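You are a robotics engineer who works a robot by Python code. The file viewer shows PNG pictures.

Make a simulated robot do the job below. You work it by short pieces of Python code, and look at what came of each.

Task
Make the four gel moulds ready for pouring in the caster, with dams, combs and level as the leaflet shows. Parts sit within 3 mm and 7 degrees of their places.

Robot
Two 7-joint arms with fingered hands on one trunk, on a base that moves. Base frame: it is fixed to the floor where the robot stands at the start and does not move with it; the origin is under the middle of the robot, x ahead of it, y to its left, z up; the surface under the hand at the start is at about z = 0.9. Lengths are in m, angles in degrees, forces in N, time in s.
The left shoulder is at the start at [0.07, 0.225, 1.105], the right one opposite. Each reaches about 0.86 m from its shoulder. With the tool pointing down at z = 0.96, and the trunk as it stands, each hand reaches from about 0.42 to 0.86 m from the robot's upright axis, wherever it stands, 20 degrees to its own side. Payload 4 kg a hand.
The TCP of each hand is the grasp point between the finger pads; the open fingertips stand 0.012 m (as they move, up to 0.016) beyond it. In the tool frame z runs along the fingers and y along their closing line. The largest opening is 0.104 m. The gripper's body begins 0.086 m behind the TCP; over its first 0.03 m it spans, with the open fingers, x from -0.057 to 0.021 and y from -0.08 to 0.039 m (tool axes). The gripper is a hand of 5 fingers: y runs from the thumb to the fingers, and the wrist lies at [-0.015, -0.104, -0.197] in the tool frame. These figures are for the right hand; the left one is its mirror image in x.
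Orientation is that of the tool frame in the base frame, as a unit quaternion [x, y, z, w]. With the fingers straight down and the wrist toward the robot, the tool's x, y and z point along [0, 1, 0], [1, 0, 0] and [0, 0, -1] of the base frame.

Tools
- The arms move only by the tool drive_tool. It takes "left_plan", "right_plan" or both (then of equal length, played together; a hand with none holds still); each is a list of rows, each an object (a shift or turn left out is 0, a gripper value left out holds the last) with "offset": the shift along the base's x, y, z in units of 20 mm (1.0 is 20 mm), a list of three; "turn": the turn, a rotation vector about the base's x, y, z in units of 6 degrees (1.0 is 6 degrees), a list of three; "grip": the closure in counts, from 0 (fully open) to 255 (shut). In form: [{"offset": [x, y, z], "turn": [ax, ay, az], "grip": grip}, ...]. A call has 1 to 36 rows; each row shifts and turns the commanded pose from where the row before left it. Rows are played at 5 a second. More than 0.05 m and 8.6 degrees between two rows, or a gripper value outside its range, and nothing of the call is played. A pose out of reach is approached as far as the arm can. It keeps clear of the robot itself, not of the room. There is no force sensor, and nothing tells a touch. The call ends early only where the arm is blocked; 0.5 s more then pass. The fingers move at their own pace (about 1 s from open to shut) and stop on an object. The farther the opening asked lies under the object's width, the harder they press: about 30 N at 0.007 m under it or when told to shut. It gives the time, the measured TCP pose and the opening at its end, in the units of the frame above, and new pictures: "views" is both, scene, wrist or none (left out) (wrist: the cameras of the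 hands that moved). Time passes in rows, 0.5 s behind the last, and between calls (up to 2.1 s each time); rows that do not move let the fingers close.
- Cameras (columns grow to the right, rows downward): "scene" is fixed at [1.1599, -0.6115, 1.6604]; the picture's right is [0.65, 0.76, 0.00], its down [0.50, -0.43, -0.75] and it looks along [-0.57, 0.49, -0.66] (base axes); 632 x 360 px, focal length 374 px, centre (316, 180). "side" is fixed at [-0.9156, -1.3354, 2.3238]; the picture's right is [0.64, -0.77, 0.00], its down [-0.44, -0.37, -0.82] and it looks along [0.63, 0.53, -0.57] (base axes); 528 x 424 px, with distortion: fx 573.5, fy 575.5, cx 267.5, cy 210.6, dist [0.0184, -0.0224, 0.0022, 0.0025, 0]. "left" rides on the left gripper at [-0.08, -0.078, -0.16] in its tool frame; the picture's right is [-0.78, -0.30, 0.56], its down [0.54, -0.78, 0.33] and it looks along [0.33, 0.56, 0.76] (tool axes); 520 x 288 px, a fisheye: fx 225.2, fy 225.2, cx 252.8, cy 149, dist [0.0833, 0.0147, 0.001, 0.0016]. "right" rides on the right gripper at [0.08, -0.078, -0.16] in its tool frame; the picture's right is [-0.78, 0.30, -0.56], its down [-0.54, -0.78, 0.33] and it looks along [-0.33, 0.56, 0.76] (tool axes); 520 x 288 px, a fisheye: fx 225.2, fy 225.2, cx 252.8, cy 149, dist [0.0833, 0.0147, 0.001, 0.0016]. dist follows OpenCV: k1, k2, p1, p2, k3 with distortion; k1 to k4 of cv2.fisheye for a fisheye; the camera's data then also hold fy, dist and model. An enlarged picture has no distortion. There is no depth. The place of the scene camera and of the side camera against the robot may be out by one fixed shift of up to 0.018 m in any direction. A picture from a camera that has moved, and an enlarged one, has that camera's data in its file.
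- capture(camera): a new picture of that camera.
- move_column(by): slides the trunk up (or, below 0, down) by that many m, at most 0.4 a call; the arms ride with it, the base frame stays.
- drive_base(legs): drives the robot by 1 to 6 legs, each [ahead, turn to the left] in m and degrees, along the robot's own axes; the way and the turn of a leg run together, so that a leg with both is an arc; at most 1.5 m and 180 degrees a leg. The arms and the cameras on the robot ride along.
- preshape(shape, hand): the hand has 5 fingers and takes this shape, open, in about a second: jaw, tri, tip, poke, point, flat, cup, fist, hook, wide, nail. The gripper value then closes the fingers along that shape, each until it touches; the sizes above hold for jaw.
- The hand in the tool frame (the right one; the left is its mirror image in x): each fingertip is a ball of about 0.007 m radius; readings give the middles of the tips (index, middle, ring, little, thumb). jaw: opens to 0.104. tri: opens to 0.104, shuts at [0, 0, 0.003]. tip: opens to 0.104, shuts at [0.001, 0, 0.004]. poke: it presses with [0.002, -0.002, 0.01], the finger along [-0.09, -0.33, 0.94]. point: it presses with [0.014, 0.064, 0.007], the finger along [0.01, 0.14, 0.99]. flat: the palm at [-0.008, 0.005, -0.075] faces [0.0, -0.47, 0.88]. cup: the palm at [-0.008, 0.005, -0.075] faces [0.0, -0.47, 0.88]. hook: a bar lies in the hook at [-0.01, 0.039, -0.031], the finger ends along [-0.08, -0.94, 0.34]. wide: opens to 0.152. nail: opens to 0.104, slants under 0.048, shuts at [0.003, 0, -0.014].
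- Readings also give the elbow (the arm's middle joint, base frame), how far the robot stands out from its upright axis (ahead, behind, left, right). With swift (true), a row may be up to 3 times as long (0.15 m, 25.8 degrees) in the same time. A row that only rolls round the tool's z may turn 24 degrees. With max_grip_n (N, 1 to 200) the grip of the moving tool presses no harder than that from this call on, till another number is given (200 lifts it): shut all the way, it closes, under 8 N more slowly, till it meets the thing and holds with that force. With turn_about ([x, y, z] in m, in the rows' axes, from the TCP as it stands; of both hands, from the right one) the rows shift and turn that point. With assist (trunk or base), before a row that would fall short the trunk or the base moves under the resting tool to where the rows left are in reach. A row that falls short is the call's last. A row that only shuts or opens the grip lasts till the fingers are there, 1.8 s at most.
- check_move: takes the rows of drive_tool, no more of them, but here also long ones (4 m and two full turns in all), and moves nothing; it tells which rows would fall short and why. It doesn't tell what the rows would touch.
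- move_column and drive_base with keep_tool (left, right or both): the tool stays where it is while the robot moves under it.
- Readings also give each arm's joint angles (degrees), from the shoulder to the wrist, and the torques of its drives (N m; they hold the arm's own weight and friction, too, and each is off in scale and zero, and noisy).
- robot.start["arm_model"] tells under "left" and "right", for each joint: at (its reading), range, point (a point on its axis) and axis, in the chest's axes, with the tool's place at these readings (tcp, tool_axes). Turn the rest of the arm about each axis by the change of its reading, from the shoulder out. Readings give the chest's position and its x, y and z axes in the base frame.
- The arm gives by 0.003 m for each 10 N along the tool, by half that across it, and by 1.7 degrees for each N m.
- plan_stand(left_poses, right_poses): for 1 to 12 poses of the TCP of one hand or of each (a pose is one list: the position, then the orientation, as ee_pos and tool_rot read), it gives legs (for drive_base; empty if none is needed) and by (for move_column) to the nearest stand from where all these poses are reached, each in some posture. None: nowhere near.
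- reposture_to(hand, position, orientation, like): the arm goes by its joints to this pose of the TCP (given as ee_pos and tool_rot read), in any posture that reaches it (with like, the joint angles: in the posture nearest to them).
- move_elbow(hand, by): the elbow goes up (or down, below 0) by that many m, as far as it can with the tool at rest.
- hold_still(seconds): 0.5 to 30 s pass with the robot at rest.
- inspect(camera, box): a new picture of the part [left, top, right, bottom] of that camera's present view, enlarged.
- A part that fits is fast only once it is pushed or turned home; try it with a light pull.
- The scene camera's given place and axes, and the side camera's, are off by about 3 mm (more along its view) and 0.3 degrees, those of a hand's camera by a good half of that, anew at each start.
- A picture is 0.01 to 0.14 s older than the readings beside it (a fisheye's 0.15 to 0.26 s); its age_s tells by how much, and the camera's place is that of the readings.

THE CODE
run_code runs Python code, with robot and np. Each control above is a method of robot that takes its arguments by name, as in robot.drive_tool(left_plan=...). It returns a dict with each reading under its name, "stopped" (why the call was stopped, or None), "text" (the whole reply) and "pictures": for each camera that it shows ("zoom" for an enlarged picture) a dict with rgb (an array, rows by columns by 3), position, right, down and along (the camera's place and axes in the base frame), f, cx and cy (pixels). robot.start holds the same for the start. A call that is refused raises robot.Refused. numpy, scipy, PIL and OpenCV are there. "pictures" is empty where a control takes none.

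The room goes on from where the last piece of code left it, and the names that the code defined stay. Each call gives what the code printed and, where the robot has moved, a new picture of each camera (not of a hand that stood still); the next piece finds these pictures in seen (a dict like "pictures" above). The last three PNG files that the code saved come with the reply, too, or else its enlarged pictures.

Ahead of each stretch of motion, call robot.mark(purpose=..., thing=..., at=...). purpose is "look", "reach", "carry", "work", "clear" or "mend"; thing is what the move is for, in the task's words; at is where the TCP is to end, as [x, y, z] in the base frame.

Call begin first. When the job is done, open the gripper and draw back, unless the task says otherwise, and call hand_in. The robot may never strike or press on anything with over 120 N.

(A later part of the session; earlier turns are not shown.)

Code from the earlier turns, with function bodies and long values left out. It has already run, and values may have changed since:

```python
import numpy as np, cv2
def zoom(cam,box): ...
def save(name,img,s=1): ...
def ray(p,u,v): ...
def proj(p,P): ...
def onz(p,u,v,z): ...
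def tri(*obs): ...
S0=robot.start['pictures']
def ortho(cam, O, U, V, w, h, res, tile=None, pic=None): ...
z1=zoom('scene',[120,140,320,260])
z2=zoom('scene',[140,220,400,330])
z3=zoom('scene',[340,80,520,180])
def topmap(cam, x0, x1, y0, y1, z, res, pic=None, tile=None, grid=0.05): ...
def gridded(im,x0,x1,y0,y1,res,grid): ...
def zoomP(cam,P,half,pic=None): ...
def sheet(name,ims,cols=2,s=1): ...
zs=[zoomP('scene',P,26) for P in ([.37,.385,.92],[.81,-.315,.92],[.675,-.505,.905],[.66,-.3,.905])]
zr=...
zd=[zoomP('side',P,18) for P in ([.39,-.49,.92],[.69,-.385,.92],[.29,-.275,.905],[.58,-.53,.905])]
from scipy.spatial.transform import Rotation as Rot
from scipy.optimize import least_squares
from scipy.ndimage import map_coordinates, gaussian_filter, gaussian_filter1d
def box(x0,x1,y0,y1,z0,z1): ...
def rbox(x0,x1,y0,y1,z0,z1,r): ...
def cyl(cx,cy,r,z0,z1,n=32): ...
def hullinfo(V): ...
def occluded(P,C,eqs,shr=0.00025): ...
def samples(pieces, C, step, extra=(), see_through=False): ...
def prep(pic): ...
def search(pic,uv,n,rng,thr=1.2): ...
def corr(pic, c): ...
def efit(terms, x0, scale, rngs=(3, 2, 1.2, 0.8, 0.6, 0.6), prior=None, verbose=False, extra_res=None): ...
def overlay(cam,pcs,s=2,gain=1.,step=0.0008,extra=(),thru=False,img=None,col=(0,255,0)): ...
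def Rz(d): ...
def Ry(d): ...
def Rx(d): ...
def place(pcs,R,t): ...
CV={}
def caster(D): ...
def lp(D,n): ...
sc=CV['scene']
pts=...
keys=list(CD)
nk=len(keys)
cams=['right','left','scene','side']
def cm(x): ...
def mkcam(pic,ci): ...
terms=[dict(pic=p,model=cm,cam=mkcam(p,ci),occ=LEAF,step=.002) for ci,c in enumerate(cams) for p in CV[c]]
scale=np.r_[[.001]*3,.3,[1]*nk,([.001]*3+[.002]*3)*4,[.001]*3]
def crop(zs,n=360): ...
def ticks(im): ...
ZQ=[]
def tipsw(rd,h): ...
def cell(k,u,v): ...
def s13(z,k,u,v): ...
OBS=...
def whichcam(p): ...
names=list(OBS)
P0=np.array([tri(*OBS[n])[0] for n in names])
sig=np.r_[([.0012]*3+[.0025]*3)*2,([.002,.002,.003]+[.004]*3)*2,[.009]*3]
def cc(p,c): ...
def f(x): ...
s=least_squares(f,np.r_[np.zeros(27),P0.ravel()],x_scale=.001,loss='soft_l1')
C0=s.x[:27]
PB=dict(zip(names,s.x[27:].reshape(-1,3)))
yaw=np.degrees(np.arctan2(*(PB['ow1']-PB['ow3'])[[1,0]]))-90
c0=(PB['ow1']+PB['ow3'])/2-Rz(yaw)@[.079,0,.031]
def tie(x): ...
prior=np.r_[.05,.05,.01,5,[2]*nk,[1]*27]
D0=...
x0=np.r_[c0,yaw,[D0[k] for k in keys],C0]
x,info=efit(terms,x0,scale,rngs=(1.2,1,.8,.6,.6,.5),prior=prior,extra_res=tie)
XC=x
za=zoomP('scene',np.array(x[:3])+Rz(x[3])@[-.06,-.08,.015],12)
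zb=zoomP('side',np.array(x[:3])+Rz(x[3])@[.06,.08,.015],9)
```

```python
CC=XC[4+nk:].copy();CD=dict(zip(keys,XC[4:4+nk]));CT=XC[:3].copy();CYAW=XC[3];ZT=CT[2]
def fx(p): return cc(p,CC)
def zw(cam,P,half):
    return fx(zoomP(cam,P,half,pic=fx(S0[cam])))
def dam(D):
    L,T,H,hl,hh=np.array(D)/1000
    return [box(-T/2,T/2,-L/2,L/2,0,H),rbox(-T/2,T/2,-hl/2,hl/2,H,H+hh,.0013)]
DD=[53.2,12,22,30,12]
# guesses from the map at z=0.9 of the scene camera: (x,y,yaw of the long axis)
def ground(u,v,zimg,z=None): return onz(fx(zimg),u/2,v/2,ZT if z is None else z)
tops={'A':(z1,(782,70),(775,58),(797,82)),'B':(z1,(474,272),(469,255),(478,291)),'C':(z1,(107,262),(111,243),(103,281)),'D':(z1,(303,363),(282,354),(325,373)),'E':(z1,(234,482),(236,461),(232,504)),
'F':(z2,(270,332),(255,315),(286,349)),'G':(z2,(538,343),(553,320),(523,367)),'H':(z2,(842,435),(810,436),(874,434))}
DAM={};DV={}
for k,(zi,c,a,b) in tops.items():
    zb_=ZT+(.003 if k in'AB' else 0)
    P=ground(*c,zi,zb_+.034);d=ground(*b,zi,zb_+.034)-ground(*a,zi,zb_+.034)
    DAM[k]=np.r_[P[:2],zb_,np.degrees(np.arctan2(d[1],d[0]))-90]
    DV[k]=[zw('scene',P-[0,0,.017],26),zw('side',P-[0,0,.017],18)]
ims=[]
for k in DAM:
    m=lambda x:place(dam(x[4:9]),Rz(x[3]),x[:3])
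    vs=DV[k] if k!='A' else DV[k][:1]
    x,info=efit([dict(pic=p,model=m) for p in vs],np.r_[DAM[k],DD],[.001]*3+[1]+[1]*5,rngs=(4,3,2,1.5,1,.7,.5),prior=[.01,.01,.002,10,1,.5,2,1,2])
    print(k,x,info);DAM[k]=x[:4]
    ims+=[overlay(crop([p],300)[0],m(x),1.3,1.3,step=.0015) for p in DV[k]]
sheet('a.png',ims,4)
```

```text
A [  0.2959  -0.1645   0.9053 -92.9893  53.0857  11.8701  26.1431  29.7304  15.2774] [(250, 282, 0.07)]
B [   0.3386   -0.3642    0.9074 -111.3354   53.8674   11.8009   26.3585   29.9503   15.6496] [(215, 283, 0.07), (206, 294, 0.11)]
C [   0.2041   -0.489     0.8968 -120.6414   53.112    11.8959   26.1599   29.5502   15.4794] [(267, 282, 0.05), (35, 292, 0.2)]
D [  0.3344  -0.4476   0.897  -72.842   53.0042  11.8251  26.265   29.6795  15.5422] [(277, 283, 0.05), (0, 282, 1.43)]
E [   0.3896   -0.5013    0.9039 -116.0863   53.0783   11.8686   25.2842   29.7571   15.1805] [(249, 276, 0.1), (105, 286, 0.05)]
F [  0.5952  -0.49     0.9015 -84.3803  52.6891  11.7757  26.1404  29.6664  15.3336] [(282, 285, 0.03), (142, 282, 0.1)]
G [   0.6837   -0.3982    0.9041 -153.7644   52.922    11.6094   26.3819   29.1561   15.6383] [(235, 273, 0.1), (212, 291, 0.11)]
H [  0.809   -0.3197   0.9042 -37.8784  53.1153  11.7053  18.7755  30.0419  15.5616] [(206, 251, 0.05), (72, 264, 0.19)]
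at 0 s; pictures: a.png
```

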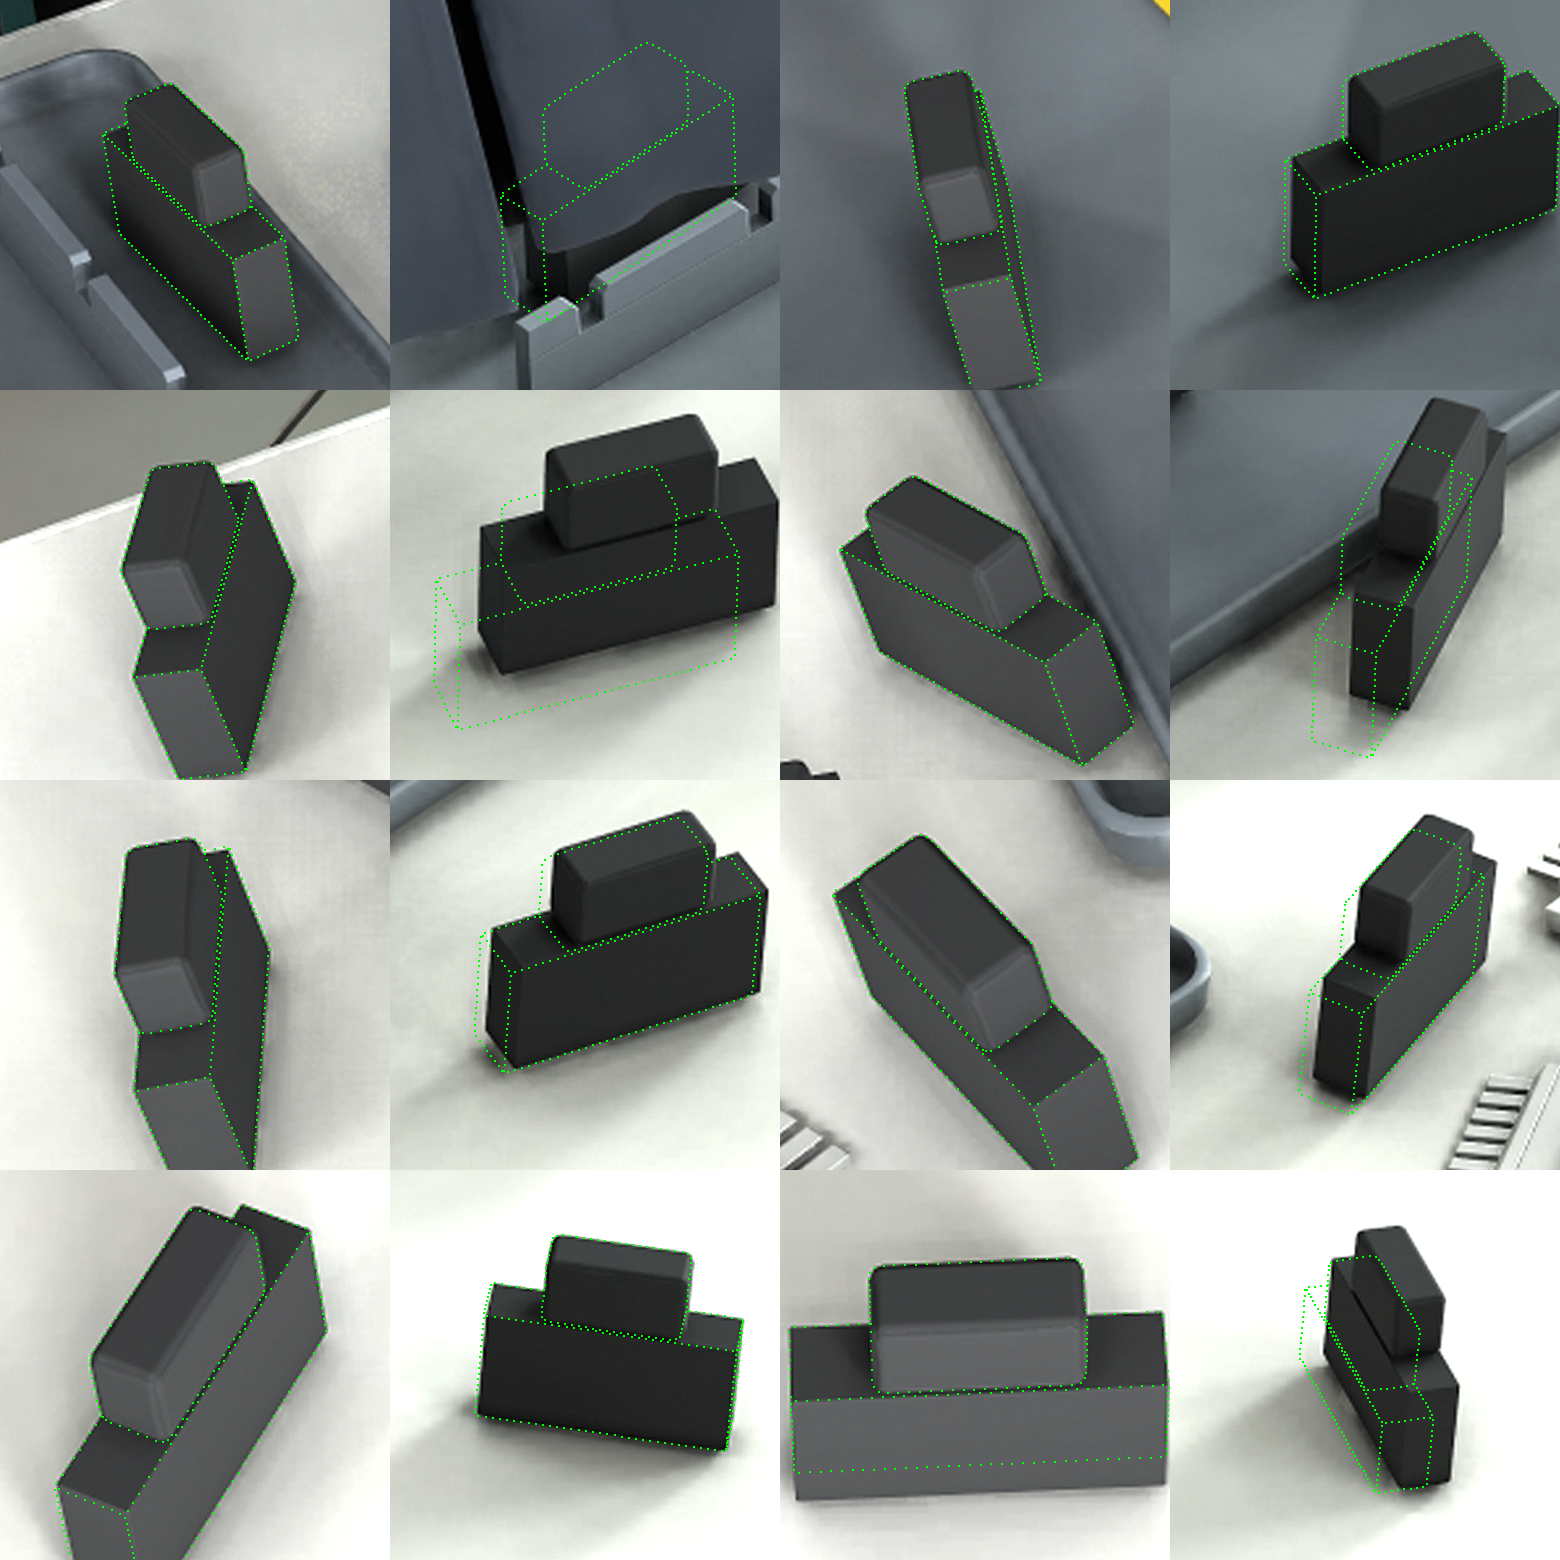

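```python
DD=[53,11.9,26,29.8,15.6];DAMP=dam(DD)
def coarse(pic,pcs,rng=12,step=1.):
    # best image shift of the model's edges (mm), by gradient score
    g=prep(pic);I,J,T=samples(pcs,pic['position'],.0015);A=np.vstack(pcs);P=A[I]*(1-T)+A[J]*T;uv=proj(pic,P)
    dv=proj(pic,P+1e-3*(A[J]-A[I])/np.linalg.norm(A[J]-A[I],axis=1)[:,None])-uv;n=np.stack([-dv[:,1],dv[:,0]],1);n/=np.linalg.norm(n,axis=1)[:,None]+1e-9
    dep=np.median((P-pic['position'])@pic['along']);ppm=pic['f']/dep/1000
    gx=[gaussian_filter(c,ppm*.4,order=(0,1)) for c in g];gy=[gaussian_filter(c,ppm*.4,order=(1,0)) for c in g];H,W=g[0].shape
    best=(-1,0,0)
    for a in np.arange(-rng,rng+.1,step*.7):
        for b in np.arange(-rng,rng+.1,step*.7):
            u=np.clip((uv[:,0]+a*ppm).astype(int),0,W-1);v=np.clip((uv[:,1]+b*ppm).astype(int),0,H-1)
            s=np.sqrt(np.sqrt(sum((gx[c][v,u]*n[:,0]+gy[c][v,u]*n[:,1])**2 for c in range(3)))).sum()
            if s>best[0]:best=(s,a,b)
    return (best[1]*pic['right']+best[2]*pic['down'])/1000
def slide(pic,P,d):
    # shift d across the view turned into a shift in the level plane
    r=P+d-pic['position'];return pic['position']+r*(P[2]-pic['position'][2])/r[2]
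for k in DAM:
    x=DAM[k].copy();zb_=ZT+(.003 if k in'AB' else 0);p=DV[k][0]
    r=x[:3]-p['position'];x[:3]=p['position']+r*(zb_-p['position'][2])/r[2]
    m=lambda x:place(DAMP,Rz(x[3]),x[:3])
    x[:3]=slide(p,x[:3],coarse(p,m(x),6))
    x,info=efit([dict(pic=p,model=m)],x,[.001]*3+[1],rngs=(2,1.5,1,.7,.5),prior=[.01,.01,.00001,10]);DAM[k]=x
    print(k,x,info,coarse(DV[k][1],m(x),6,.5)*1000)
def comb(D,kind='w'):
    # origin: middle of the bar's lower edge; z up, y along, x across
    L,T,Hb,hl,ht,hh,sl,sh,tl,th,tt=np.array(D)/1000
    sk=np.array([[sx*a,sy*b,z] for sx in(-1,1) for sy in(-1,1) for a,b,z in((T/2,sl/2,0),(T/2,sl/2,-sh*.55),(tt/2+.0003,sl/2-.0015,-sh))])
    p=[box(-T/2,T/2,-L/2,L/2,0,Hb),rbox(-ht/2,ht/2,-hl/2,hl/2,Hb,Hb+hh,.0013),sk]
    n={'w':8,'r':3,'y':1}[kind];gp={'w':.0018,'r':.002,'y':0}[kind];w=(tl-gp*(n-1))/n
    for i in range(n): p.append(box(-tt/2,tt/2,-tl/2+i*(w+gp),-tl/2+i*(w+gp)+w,-sh-th,-sh))
    return p
CB=[67.5,5,12,30,12,11,49,6,43,10,1.5]
# (zoom picture, handle centre, teeth centre) in the doubled pictures
cg={'y1':(z1,(605,186),(562,225),1),'w1':(z1,(863,250),(915,243),1),'r1':(z1,(562,535),(612,575),1),'w2':(z1,(781,512),(835,552),1),
'r2':(z2,(660,234),(703,272),0),'w3':(z2,(152,425),(203,393),0),'w4':(z2,(309,518),(368,496),0),'y2':(z2,(1153,418),(1090,408),0)}
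COMB={};KV={};ims=[]
def combR(yaw,tilt): return Rz(yaw)@Ry(90-tilt)   # comb z points along yaw, raised by tilt
for k,(zi,a,b,tr) in cg.items():
    zb_=ZT+.003*tr;A=ground(*a,zi,zb_+.012);B=ground(*b,zi,zb_+.002);d=A-B;yw=np.degrees(np.arctan2(d[1],d[0]))
    P=A-d/np.linalg.norm(d)*.0175;P[2]=zb_+.0035
    KV[k]=[zw('scene',P,26)]+([zw('side',P,18)] if k!='w1' else [])
    p=KV[k][0];m=lambda x,k=k:place(comb(CB,k[0]),combR(x[3],x[4]),x[:3]);best=None
    for dy in(-8,0,8):
        x=np.r_[P,yw+dy,10];x[:3]=slide(p,x[:3],coarse(p,m(x),5))
        x,info=efit([dict(pic=p,model=m)],x,[.001]*3+[1,1],rngs=(3,2,1.5,1,.7),prior=[.01,.01,.00001,10,1])
        if best is None or info[0][0]>best[1][0][0]:best=(x,info)
    x,info=best;COMB[k]=x;print(k,x,info);ims.append(overlay(crop([p],340)[0],m(x),1.3,1.,step=.0012,col=(0,0,255)))
sheet('a.png',ims,4)
```

```text
A [  0.2962  -0.1647   0.9056 -92.9629] [(256, 282, 0.08)] [ 4.0051 -1.6028  2.904 ]
B [   0.3358   -0.3633    0.9056 -111.3969] [(233, 281, 0.08)] [ 3.247  -1.3245  2.3314]
C [   0.2115   -0.4899    0.9026 -120.4641] [(266, 282, 0.09)] [ 2.1099 -0.9071  1.4724]
D [  0.3404  -0.4488   0.9026 -73.1919] [(274, 283, 0.11)] [ 2.1099 -0.9071  1.4724]
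E [   0.3892   -0.5013    0.9026 -115.9843] [(264, 281, 0.09)] [ 2.1099 -0.9071  1.4724]
F [  0.5958  -0.4901   0.9026 -84.5942] [(274, 285, 0.09)] [ 2.1099 -0.9071  1.4724]
G [   0.6822   -0.3972    0.9026 -153.4553] [(254, 280, 0.11)] [ 1.9558 -1.0361  1.1859]
H [  0.8116  -0.3219   0.9026 -37.8557] [(262, 263, 0.1)] [ 2.1099 -0.9071  1.4724]
y1 [ 0.2849 -0.2864  0.9091 89.7264 10.023 ] [(207, 380, 0.3)]
w1 [  0.4129  -0.1783   0.9091 -95.5947  12.6106] [(334, 492, 0.16)]
r1 [   0.4978   -0.396     0.9091 -161.8468    8.7013] [(283, 431, 0.23)]
w2 [   0.5491   -0.3168    0.9091 -160.8617    9.2879] [(335, 543, 0.25)]
r2 [   0.6644   -0.3025    0.9061 -169.3283    8.513 ] [(294, 433, 0.21)]
w3 [  0.5791  -0.5341   0.9061 -70.744   13.0002] [(317, 498, 0.23)]
w4 [  0.6755  -0.5      0.9061 -94.4234  10.4183] [(345, 509, 0.21)]
y2 [ 0.8671 -0.2007  0.9061 29.0306 11.1415] [(231, 360, 0.27)]
at 0 s; pictures: a.png
```

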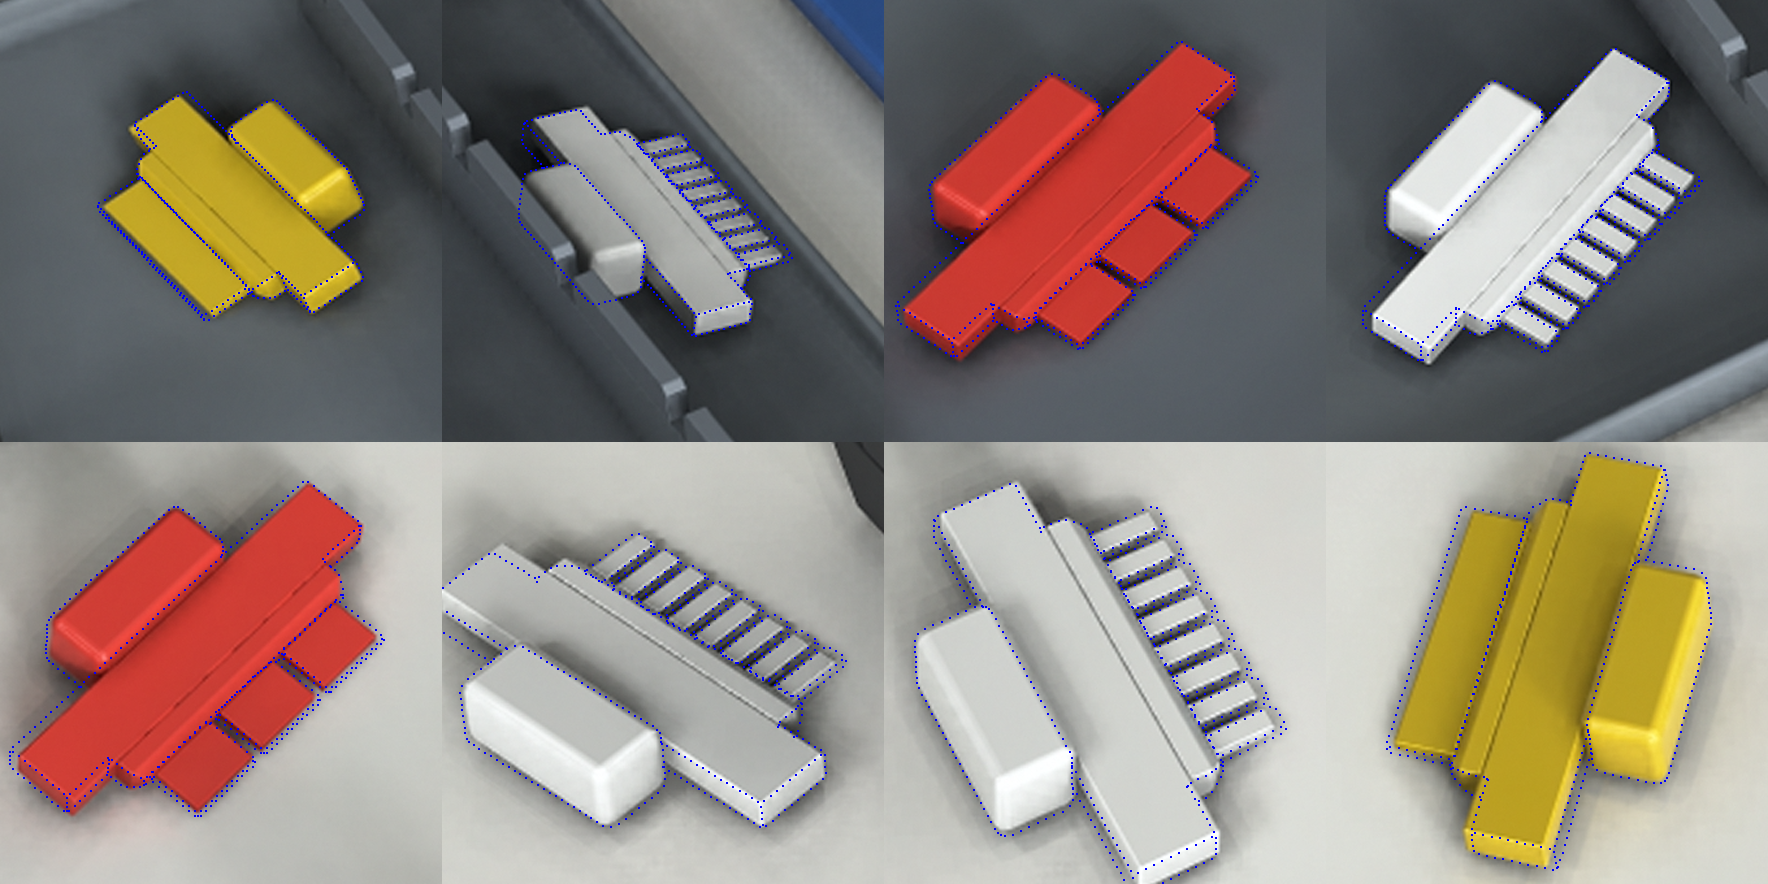

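```python
ks=['y1','r1','w2','r2','w3','w4','y2'];n=len(ks)
extra={'r1':fx(zr[1]),'r2':fx(zr[2])}
terms2=[];x0=list(CB)+[10.];sc_=[1]*12;pr=[2]*11+[3]
def shifted(p,i):
    def g(x):
        q=dict(p);q['position']=p['position']+x[i]*p['right']+x[i+1]*p['down'];return q
    return g
for k in ks:
    i=len(x0);x0+=list(COMB[k][[0,1,3]]);sc_+=[.001,.001,1];pr+=[.01,.01,10]
    m=lambda x,k=k,i=i:place(comb(x[:11],k[0]),combR(x[i+2],x[11]),[x[i],x[i+1],COMB[k][2]])
    terms2.append(dict(pic=KV[k][0],model=m))
    for p in KV[k][1:]+([extra[k]] if k in extra else []):
        d=coarse(p,m(np.array(x0)),6,.5);j=len(x0);x0+=[-d@p['right'],-d@p['down']];sc_+=[.001]*2;pr+=[.01]*2
        terms2.append(dict(pic=p,model=m,cam=shifted(p,j)))
x,info=efit(terms2,x0,sc_,rngs=(2,1.5,1.2,1,.7,.5),prior=pr);print(x[:12],info);print(x[12:])
CB=list(x[:11]);CTILT=x[11]
sheet('a.png',[overlay(crop([t['cam'](x) if 'cam' in t else t['pic']],350)[0],t['model'](x),1.3,1.,step=.0012,col=(0,0,255)) for t in (terms2[0],terms2[1],terms2[4],terms2[12])],4)
def mould(D):
    L,W,H,t,tb,nw,nd,ns=np.array(D)/1000
    p=[box(-L/2,L/2,-W/2+t,W/2-t,0,tb)]
    for s in(-1,1):
        p.append(box(-L/2,L/2,s*W/2,s*(W/2-t),0,H-nd))
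        e=[-L/2,-ns-nw/2,-ns+nw/2,-nw/2,nw/2,ns-nw/2,ns+nw/2,L/2]
        for i in range(4):
            a,b=e[2*i],e[2*i+1];c=.0015
            prof=[(a,H-nd),(b,H-nd),(a,H-c),(b,H-c),(a+(c if i else 0),H),(b-(c if i<3 else 0),H)]
            p.append(np.array([[u,y,v] for u,v in prof for y in(s*W/2,s*(W/2-t))]))
    return p
MD=[110,58,30,4,3,6,8,35]
mg={'M1':((285,304),(366,272),(151,214),1),'M2':((457,238),(531,204),(314,156),1),'M3':((1040,424),(1154,424),(965,300),0),'M4':((922,623),(1056,657),None,0)}
MOULD={};MV={};ims=[]
for k,(a,b,c,tr) in mg.items():
    zb_=ZT+.003*tr;A=ground(*a,z3,zb_);B=ground(*b,z3,zb_);d=B-A;print(k,np.linalg.norm(d));d/=np.linalg.norm(d);ax=np.array([d[1],-d[0],0])
    P=(A+B)/2-ax*.055;x=np.r_[P,np.degrees(np.arctan2(ax[1],ax[0]))]
    MV[k]=[zw('scene',P+[0,0,.015],34)];p=MV[k][0]
    m=lambda x:place(mould(x[4:]),Rz(x[3]),x[:3]);x=np.r_[x,MD]
    x,info=efit([dict(pic=p,model=m)],x,[.001]*3+[1]*9,rngs=(5,4,3,2,1.5,1,.7),prior=[.01,.01,.00001,10,1,1,4,.3,.5,.5,1,.3]);print(x,info);MOULD[k]=x[:4]
    ims.append(overlay(p,m(x),1.4,1.2,step=.0015,col=(255,0,0)))
sheet('b.png',ims,2)
```

```text
[67.5909  4.5929 11.7415 29.3349 11.4492 11.8467 48.7798  4.9148 42.0648  9.1711  1.328  11.097 ] [(333, 372, 0.1), (325, 369, 0.07), (397, 423, 0.06), (305, 352, 0.11), (393, 464, 0.15), (496, 539, 0.05), (410, 458, 0.1), (393, 425, 0.06), (283, 350, 0.12), (343, 391, 0.13), (450, 491, 0.08), (422, 498, 0.08), (457, 520, 0.07), (417, 482, 0.09), (330, 353, 0.11), (350, 374, 0.1)]
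[   0.2853   -0.2871   90.6156   -0.0012    0.0008    0.4988   -0.3957 -160.9189   -0.0013    0.0008   -0.0013    0.0005    0.5499   -0.3165 -159.2453
   -0.0014    0.0009    0.6653   -0.3023 -168.5159   -0.0006   -0.       -0.0004    0.        0.5788   -0.5332  -72.7483   -0.0007   -0.0001    0.6754
   -0.4992  -94.5452   -0.001    -0.0001    0.8666   -0.201    28.0472   -0.0006    0.0002]
M1 0.056945947096855826
[  0.3667   0.3716   0.9056  -6.2772 109.739   58.0025  26.4446   4.1018   0.7555   6.3554   7.7224  35.0198] [(747, 912, 0.08)]
M2 0.05963595167776088
[  0.383    0.4901   0.9056  -4.309  112.5386  57.3011  27.2009   2.9573   2.4387   5.6411   7.0867  34.9987] [(507, 919, 0.26)]
M3 0.056653733456347805
[  0.7085   0.6017   0.9026 -39.673  109.5733  57.3336  27.0733   3.3561   2.4385   6.1869   8.5166  34.9786] [(583, 1088, 0.13)]
M4 0.05741577132581592
[  0.7846   0.4227   0.9026 -65.1217 109.3826  57.6057  27.6024   3.7769   3.4955   5.9693   7.8198  34.9443] [(799, 904, 0.08)]
at 0 s; pictures: a.png, b.png
```

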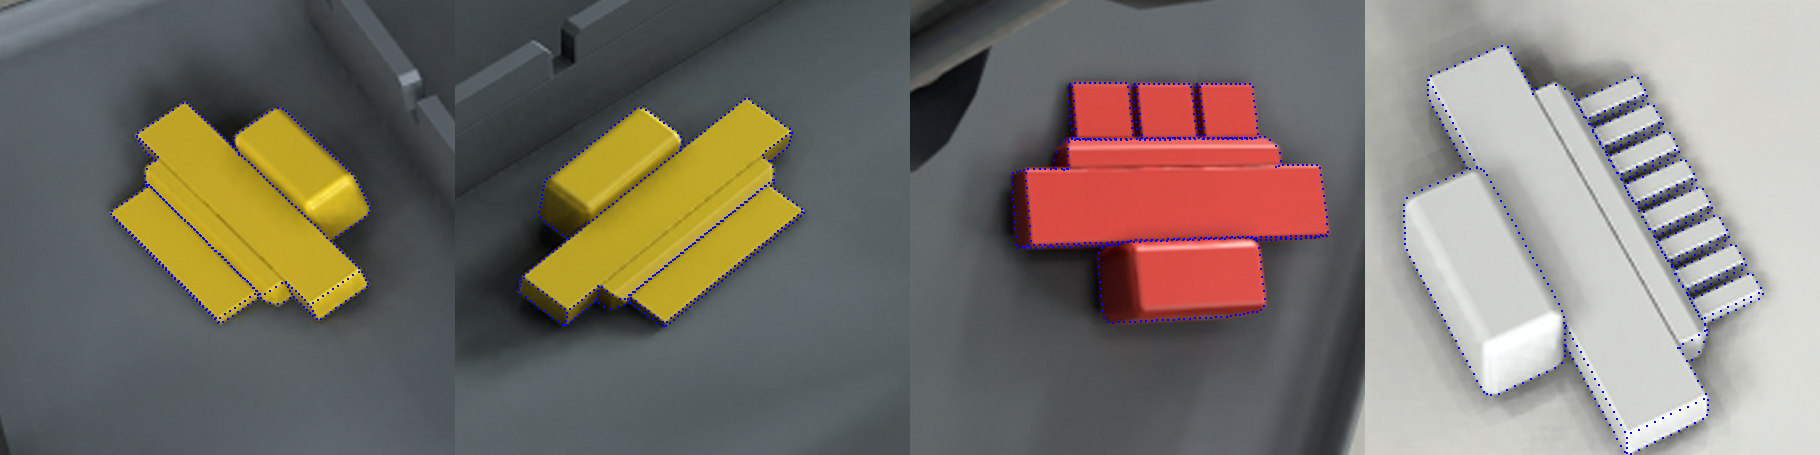

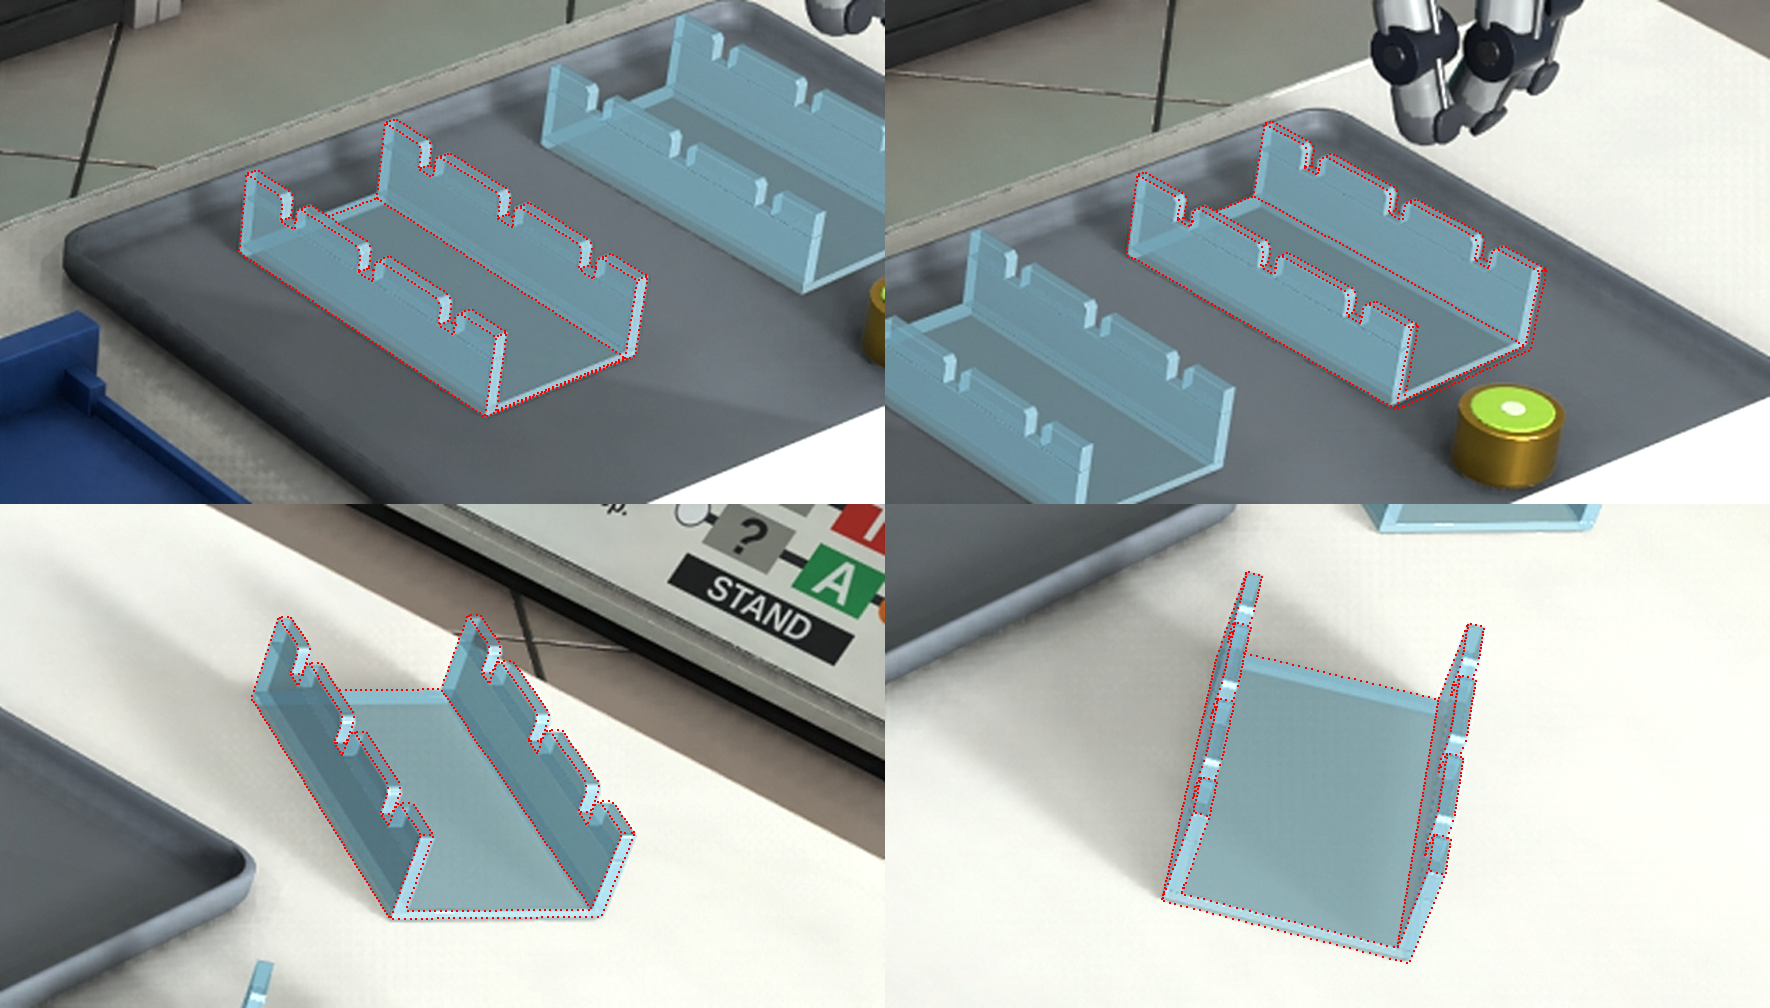

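```python
MD=[109.8,57.9,27,3.9,3,6.1,8,35];MOULDP=mould(MD)
for k in MOULD:
    p=MV[k][0];m=lambda x:place(MOULDP,Rz(x[3]),x[:3]);x=MOULD[k].copy();x[:3]=slide(p,x[:3],coarse(p,m(x),4,.5))
    x,info=efit([dict(pic=p,model=m)],x,[.001]*3+[1],rngs=(1.5,1,.7,.5),prior=[.01,.01,.00001,10]);print(k,x,info);MOULD[k]=x
p=zw('scene',[.47,.47,.915],20);pl=zw('left',[.47,.47,.915],18)
P=onz(MV['M2'][0],(1513-885)/1.4,409/1.4,ZT+.003+.02)
m=lambda x:[cyl(x[0],x[1],x[3]/1000,x[2],x[2]+x[4]/1000)]
x,info=efit([dict(pic=p,model=m)],[P[0],P[1],ZT+.003,15,20],[.001]*3+[1,1],rngs=(3,2,1.5,1,.7,.5),prior=[.01,.01,.00001,2,4]);print(x,info);LEVEL=x
sheet('a.png',[overlay(p,m(x),1.2,col=(255,0,0)),overlay(pl,m(x),1.2,col=(255,0,0))],2)
for k,i in zip(ks,[12,17,24,29,36,41,46]): pass
src=r'''
AM=robot.start['arm_model']
def fk(h,q,full=False):
    m=AM[h];R=np.eye(3);t=np.zeros(3);ps=[];ax=[]
    for i in range(7):
        p=R@np.array(m['point'][i])+t;a=R@np.array(m['axis'][i]);a/=np.linalg.norm(a);ps.append(p);ax.append(a)
        th=np.radians(q[i]-m['at'][i]);K=np.array([[0,-a[2],a[1]],[a[2],0,-a[0]],[-a[1],a[0],0]])
        Ri=np.eye(3)+np.sin(th)*K+(1-np.cos(th))*K@K
        R=Ri@R;t=Ri@(t-p)+p
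    P=R@np.array(m['tcp'])+t;T=R@np.array(m['tool_axes']).T
    return (P,T,np.array(ps),np.array(ax)) if full else (P,T)
def aik(h,P,T,n=36):
    # all elbow places: list of (margin, q, elbow); P,T in the chest's axes
    m=AM[h];pt=np.array(m['point']);ax=np.array(m['axis']);ax/=np.linalg.norm(ax,axis=1)[:,None];at=np.array(m['at']);rg=np.array(m['range'])
    T0=np.array(m['tool_axes']).T;S=pt[1];E0=pt[3];W0=pt[5]
    Rt=T@np.linalg.inv(T0);W=P+Rt@(W0-np.array(m['tcp']))
    l1=np.linalg.norm(E0-S);l2=np.linalg.norm(W0-E0);d=np.linalg.norm(W-S)
    if d>l1+l2-.002: return []
    def rot(a,t): return Rot.from_rotvec(a*t).as_matrix()
    b0=np.arccos((E0-S)@(W0-E0)/l1/l2);b=np.arccos(np.clip((d*d-l1*l1-l2*l2)/(2*l1*l2),-1,1));q4=at[3]+np.degrees(b-b0)
    R4=rot(ax[3],b-b0);W1=E0+R4@(W0-E0)
    def frame(w,e):
        a=w/np.linalg.norm(w);c=e-a*(a@e);c/=np.linalg.norm(c);return np.stack([a,c,np.cross(a,c)],1)
    F0=frame(W1-S,E0-S);u=(W-S)/d;F=frame(W-S,np.array([0,0,-1.]))
    def dec(R,a1,a2,a3):
        v=R@a3;out=[]
        A=a1@a3-(a1@a2)*(a2@a3);B=a1@np.cross(a2,a3);C=a1@v-(a1@a2)*(a2@a3);r=np.hypot(A,B)
        for s in(1,-1):
            t2=np.arctan2(B,A)+s*np.arccos(np.clip(C/r,-1,1));w=rot(a2,t2)@a3
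            t1=np.arctan2(a1@np.cross(w,v),w@v-(a1@w)*(a1@v))
            t3=Rot.from_matrix((rot(a1,t1)@rot(a2,t2)).T@R).as_rotvec()@a3;out.append(np.degrees([t1,t2,t3]))
        return out
    res=[]
    for sw in np.arange(n)*2*np.pi/n:
        Rs=rot(u,sw)@F@F0.T
        for s in dec(Rs,*ax[:3]):
            s=(s+at[:3]+180)%360-180
            ms=np.minimum(s-rg[:3,0],rg[:3,1]-s).min()
            if ms<-25: continue
            for w in dec((Rs@R4).T@Rt,*ax[4:]):
                q=np.r_[s,q4,(w+at[4:]+180)%360-180];mg=np.minimum(q-rg[:,0],rg[:,1]-q).min()
                res.append((mg,q,S+Rs@(E0-S),W))
    return res
def toolR(az,lean=0,pitch=0):
    # tool y along azimuth az; lean: turn about tool y (+: the tool's +x side goes up); pitch about tool x
    R0=np.array([[0,1,0],[1,0,0],[0,0,-1.]]).T
    return Rz(az)@R0@Ry(lean)@Rx(pitch)
def best_ik(h,P,T,st,n=24,branch=True):
    # st=(x,y,heading,chest z)
    Rb=Rz(st[2]);c=np.array([st[0],st[1],st[3]]);r=aik(h,Rb.T@(np.array(P)-c),Rb.T@T,n)
    r=[a for a in r if a[2][2]+st[3]>1.02 and (a[2][1]*(1 if h=='left' else -1)>.2 or a[2][0]>.27) and (not branch or a[1][5]<0)]
    if not r: return (-99,None)
    a=max(r,key=lambda a:a[0]);return a[0],a[1]
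'''
open('lib2.py','w').write(src);exec(src)
for h in('left','right'):
    P,T=fk(h,robot.start[h+'_joint angles']);r=aik(h,P,T);a=min(r,key=lambda a:np.abs(a[1]-AM[h]['at']).sum());print(a[1],fk(h,a[1])[0]-P)
print(toolR(0),toolR(0,20))
```

```text
M1 [ 0.3668  0.3714  0.9056 -6.2696] [(604, 915, 0.18)]
M2 [ 0.3821  0.4904  0.9056 -4.2853] [(708, 920, 0.19)]
M3 [  0.709    0.601    0.9026 -39.701 ] [(742, 910, 0.07)]
M4 [  0.7843   0.4234   0.9026 -65.1219] [(762, 905, 0.15)]
[ 0.4777  0.4543  0.9056 14.5018 19.0061] [(85, 128, 0.2)]
[  81.2853   45.9958  -34.2603  109.9      65.7309 -116.1502   43.0341] [ 0. -0. -0.]
[ 103.8177   39.2298  -57.7369  105.1      76.3354 -110.4647   58.3872] [ 0.  0. -0.]
[[ 0.  1.  0.]
 [ 1.  0.  0.]
 [ 0.  0. -1.]] [[ 0.      1.      0.    ]
 [ 0.9397  0.      0.342 ]
 [ 0.342   0.     -0.9397]]
at 0 s; pictures: a.png
```

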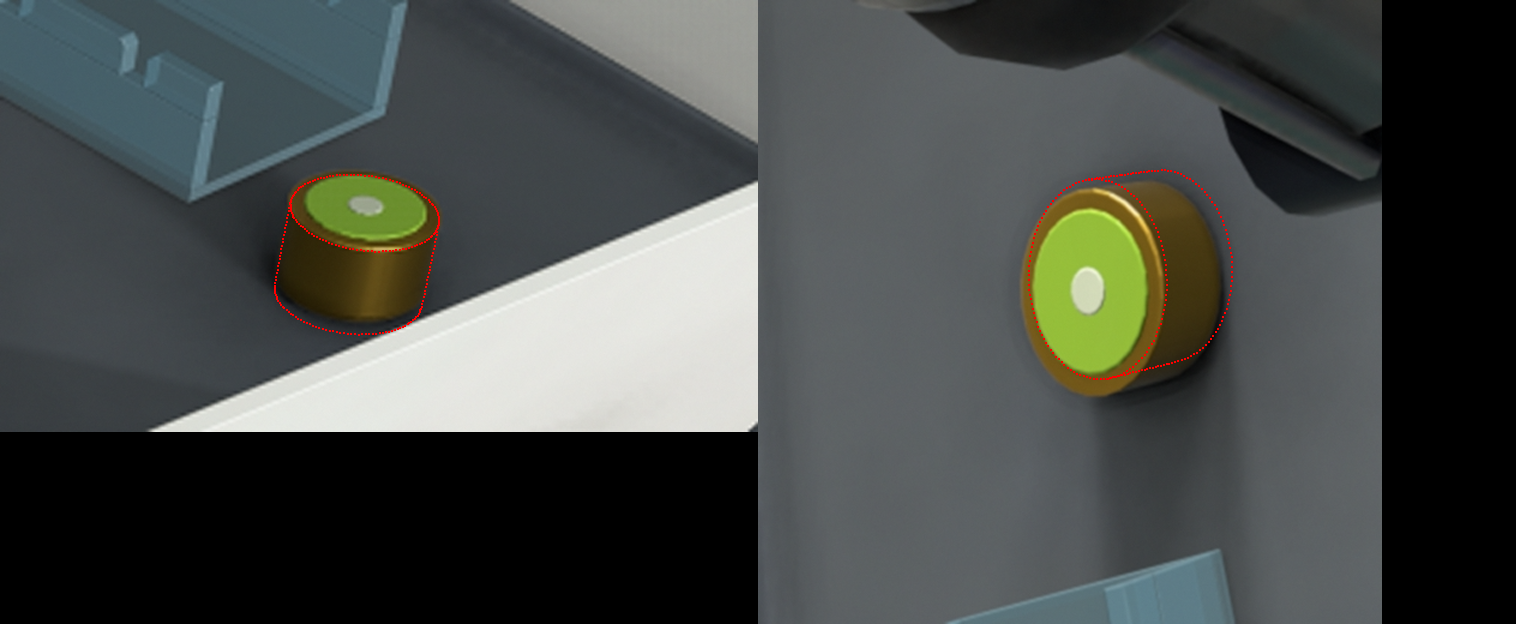

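```python
def cas(a,b,z): return CT+Rz(CYAW)@np.array([a,b,z])
BAY=[.12,.04,-.04,-.12]
PL={}
PL['lev']=('left',[.478,.454,.92],[toolR(a) for a in(0,-30,-60)])
PL['ring']=('left',cas(0,-.182,.025),[toolR(a) for a in(-30,-60,-90)])
for k,x in MOULD.items(): PL[k]=('left',x[:3]+[0,0,.02],[toolR(x[3]-90),toolR(x[3]+90)])
for i in(0,3): PL['bay%d'%i]=('left',cas(0,BAY[i],.03),[toolR(CYAW-90)])
for k,x in DAM.items(): PL['d'+k]=('right',x[:3]+[0,0,.038],[toolR(x[3]),toolR(x[3]+180)])
for i in(0,3):
    for s,n in((1,'f'),(-1,'n')): PL[n+str(i)]=('right',cas(s*.0615,BAY[i],.048),[toolR(CYAW)])
for k,x in COMB.items(): PL[k]=('right',x[:3]+[0,0,.008],[toolR(x[3]+90,30)])
for i in(0,3): PL['c%d'%i]=('right',cas(.0,BAY[i],.05),[toolR(CYAW+90,-49)])
print(' '*22+' '.join('%4s'%k for k in PL))
for bx in(0,-.08,-.16):
    for cz in(1.105,1.2,1.3,1.4):
        print('%6.2f %5.2f         '%(bx,cz),' '.join('%4d'%max(best_ik(h,P,T,(bx,0,0,cz),18)[0] for T in Ts) for h,P,Ts in PL.values()))
```

```text
lev ring   M1   M2   M3   M4 bay0 bay3   dA   dB   dC   dD   dE   dF   dG   dH   f0   n0   f3   n3   y1   w1   r1   w2   r2   w3   w4   y2   c0   c3
  0.00  1.10            43   28   29   24   15   19   27   26    6   21   18   21   29   18   51  -99    6   -1   17    2   14    0   14   21   27   21   33  -99   14   -9
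  0.00  1.20            45   30   29   30  -99  -99   29   27    8   22   20   28   35   24   56  -99    6   -1   17    2   13    5   18   23   25  -99   23  -99   16   -3
  0.00  1.30            52   37   44   36  -99  -99   36   34   14   28   28   34   40   32   47  -99    6    1   23   10   13   16   29   31   35  -99  -99  -99   18    8
  0.00  1.40            65   41   51   39  -99  -99   48   47   23   40   26   39   45   42   24  -99    4    2   29   23   19   33   44   46   41  -99  -99  -99   18   25
 -0.08  1.10            51   41   23   26  -99  -99   35   43   16   34   30   19   29   24  -99  -99    5    2   31   12   10   15   30   32   36  -99  -99  -99   18    4
 -0.08  1.20            58   41   35   27  -99  -99   41   44   17   35   32   26   35   31  -99  -99    5    2   31   12   16   19   34   30   35  -99  -99  -99   19    8
 -0.08  1.30            66   41   41   32  -99  -99   47   48   24   41   26   32   40   30  -99  -99    3    3   36   19   17   30   41   36   44  -99  -99  -99   20   18
 -0.08  1.40            70   38   43   34  -99  -99   52   44   36   53   31   36   45  -99  -99  -99   -1    2   38   25   18   45   51   47   22  -99  -99  -99   18   34
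 -0.16  1.10            53   39   27   16  -99  -99   31   43   33   38   32   23   27  -99  -99  -99   -2    3   34   25    3   32   39   40   29  -99  -99  -99   19   19
 -0.16  1.20            62   39   32   22  -99  -99   37   43   34   44   37   22   33  -99  -99  -99   -2    3   39   25   11   36   40   38   17  -99  -99  -99   19   22
 -0.16  1.30            65   37   36   30  -99  -99   43   41   40   50   39   29   38  -99  -99  -99   -8    2   39   31   17   45   46   45  -99  -99  -99  -99   18   31
 -0.16  1.40            48   33   37   39  -99  -99   47   35   52   56   49   37   30  -99  -99  -99  -99   -1   39   33   21   60   53   46  -99  -99  -99  -99   14   46
at 0 s; pictures: none, as the robot has not moved
```

```python
KR=[k for k in PL if PL[k][0]=='right']
print(' '*18+' '.join('%4s'%k for k in KR))
for bx,hd in((0,15),(0,25),(0,35),(0,45),(-.05,35)):
    for cz in(1.105,1.2,1.3,1.4):
        print('%5.2f %3d %5.2f  '%(bx,hd,cz),' '.join('%4d'%max(best_ik(h,P,T,(bx,0,hd,cz),18)[0] for T in Ts) for h,P,Ts in [PL[k] for k in KR]))
za=zoom('side',[60,150,260,424]);save('a.png',za['rgb']*1.0,2)
zb=zoom('scene',[100,0,440,190]);save('b.png',zb['rgb'],2)
```

```text
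dA   dB   dC   dD   dE   dF   dG   dH   f0   n0   f3   n3   y1   w1   r1   w2   r2   w3   w4   y2   c0   c3
 0.00  15  1.10     -3   17    6   18   25   31   51   42   21   11    5   -7    5   -8    6   10   24   29   47  -99   22  -20
 0.00  15  1.20     -2   18    9   25   27   24   59   45   19   10    5   -6   10   -2   11   15   22   28   42  -99   24  -13
 0.00  15  1.30      5   25   13   33   22   31   63   34   20    9   12    1   14   10   22   25   29  -99   20  -99   31    1
 0.00  15  1.40     18   27   20   23   29   40   48  -99   21   12   25   16   20   27   38   41   44  -99  -99  -99   31   19
 0.00  25  1.10    -10    2    9   13   22   32   46   35   25   17   -2  -13    0  -11    3    5   24   27   42  -99   14  -27
 0.00  25  1.20     -9   11   11   22   23   38   52   46   29   16   -2  -13    4   -4    8   10   22   29   45  -99   18  -18
 0.00  25  1.30      0   17   12   24   29   36   55   50   22   14    5   -3   13    8   20   21   30  -99   26  -99   28   -2
 0.00  25  1.40     15   22   18   21   28   46   54   29   29   15   19   12   32   22   31   37   44  -99  -99  -99   39   16
 0.00  35  1.10    -11    6    6   14   22   44   39   41   24   23  -10  -20   -5  -11    3    2   24   24   35  -99    7  -35
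 0.00  35  1.20    -10   10   10   23   23   45   37   45   25   17   -9  -19    0   -4    8    7   24   18   39  -99   11  -22
 0.00  35  1.30      0   14   13   25   30   42   41   58   19   11    0   -7   10    8   20   19   32  -99   22  -99   21   -4
 0.00  35  1.40     14   20   19   20   29   40   52   42   27   18   14    8   29   19   23   31   47  -99  -99  -99   36   14
 0.00  45  1.10     -8    8   10   15   25   47   29   50   22   18  -16  -26   -8   -8    6    2   22  -99   32  -99    0  -99
 0.00  45  1.20     -7   11   11   22   26   48   39   49   20    9  -16  -25   -1   -2   11    7   26  -99   30  -99    4  -24
 0.00  45  1.30      1   13   18   25   32   43   39   50   16    9   -5  -11   10   10   22   18   35  -99  -99  -99   15   -5
 0.00  45  1.40     16   19   17   18   33   45   45   48   24   11   10    5   27   10   21   23   42  -99  -99  -99   31   13
-0.05  35  1.10     -4    5    7   10   30   46   45   46   27   23   -2  -16    3   -4   10   11   29  -99   29  -99   10  -26
-0.05  35  1.20     -3   10    8   19   31   45   44   46   23   24   -1  -16    8    1   15   16   27  -99   15  -99   14  -18
-0.05  35  1.30      5   15   16   18   37   45   53   35   24   18    6   -5   20   13   26   26   34  -99  -99  -99   24   -2
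-0.05  35  1.40     19   21   28   21   35   53   38  -99   31   22   19   10   32   22   30   39   49  -99  -99  -99   39   16
at 0 s; pictures: a.png, b.png
```

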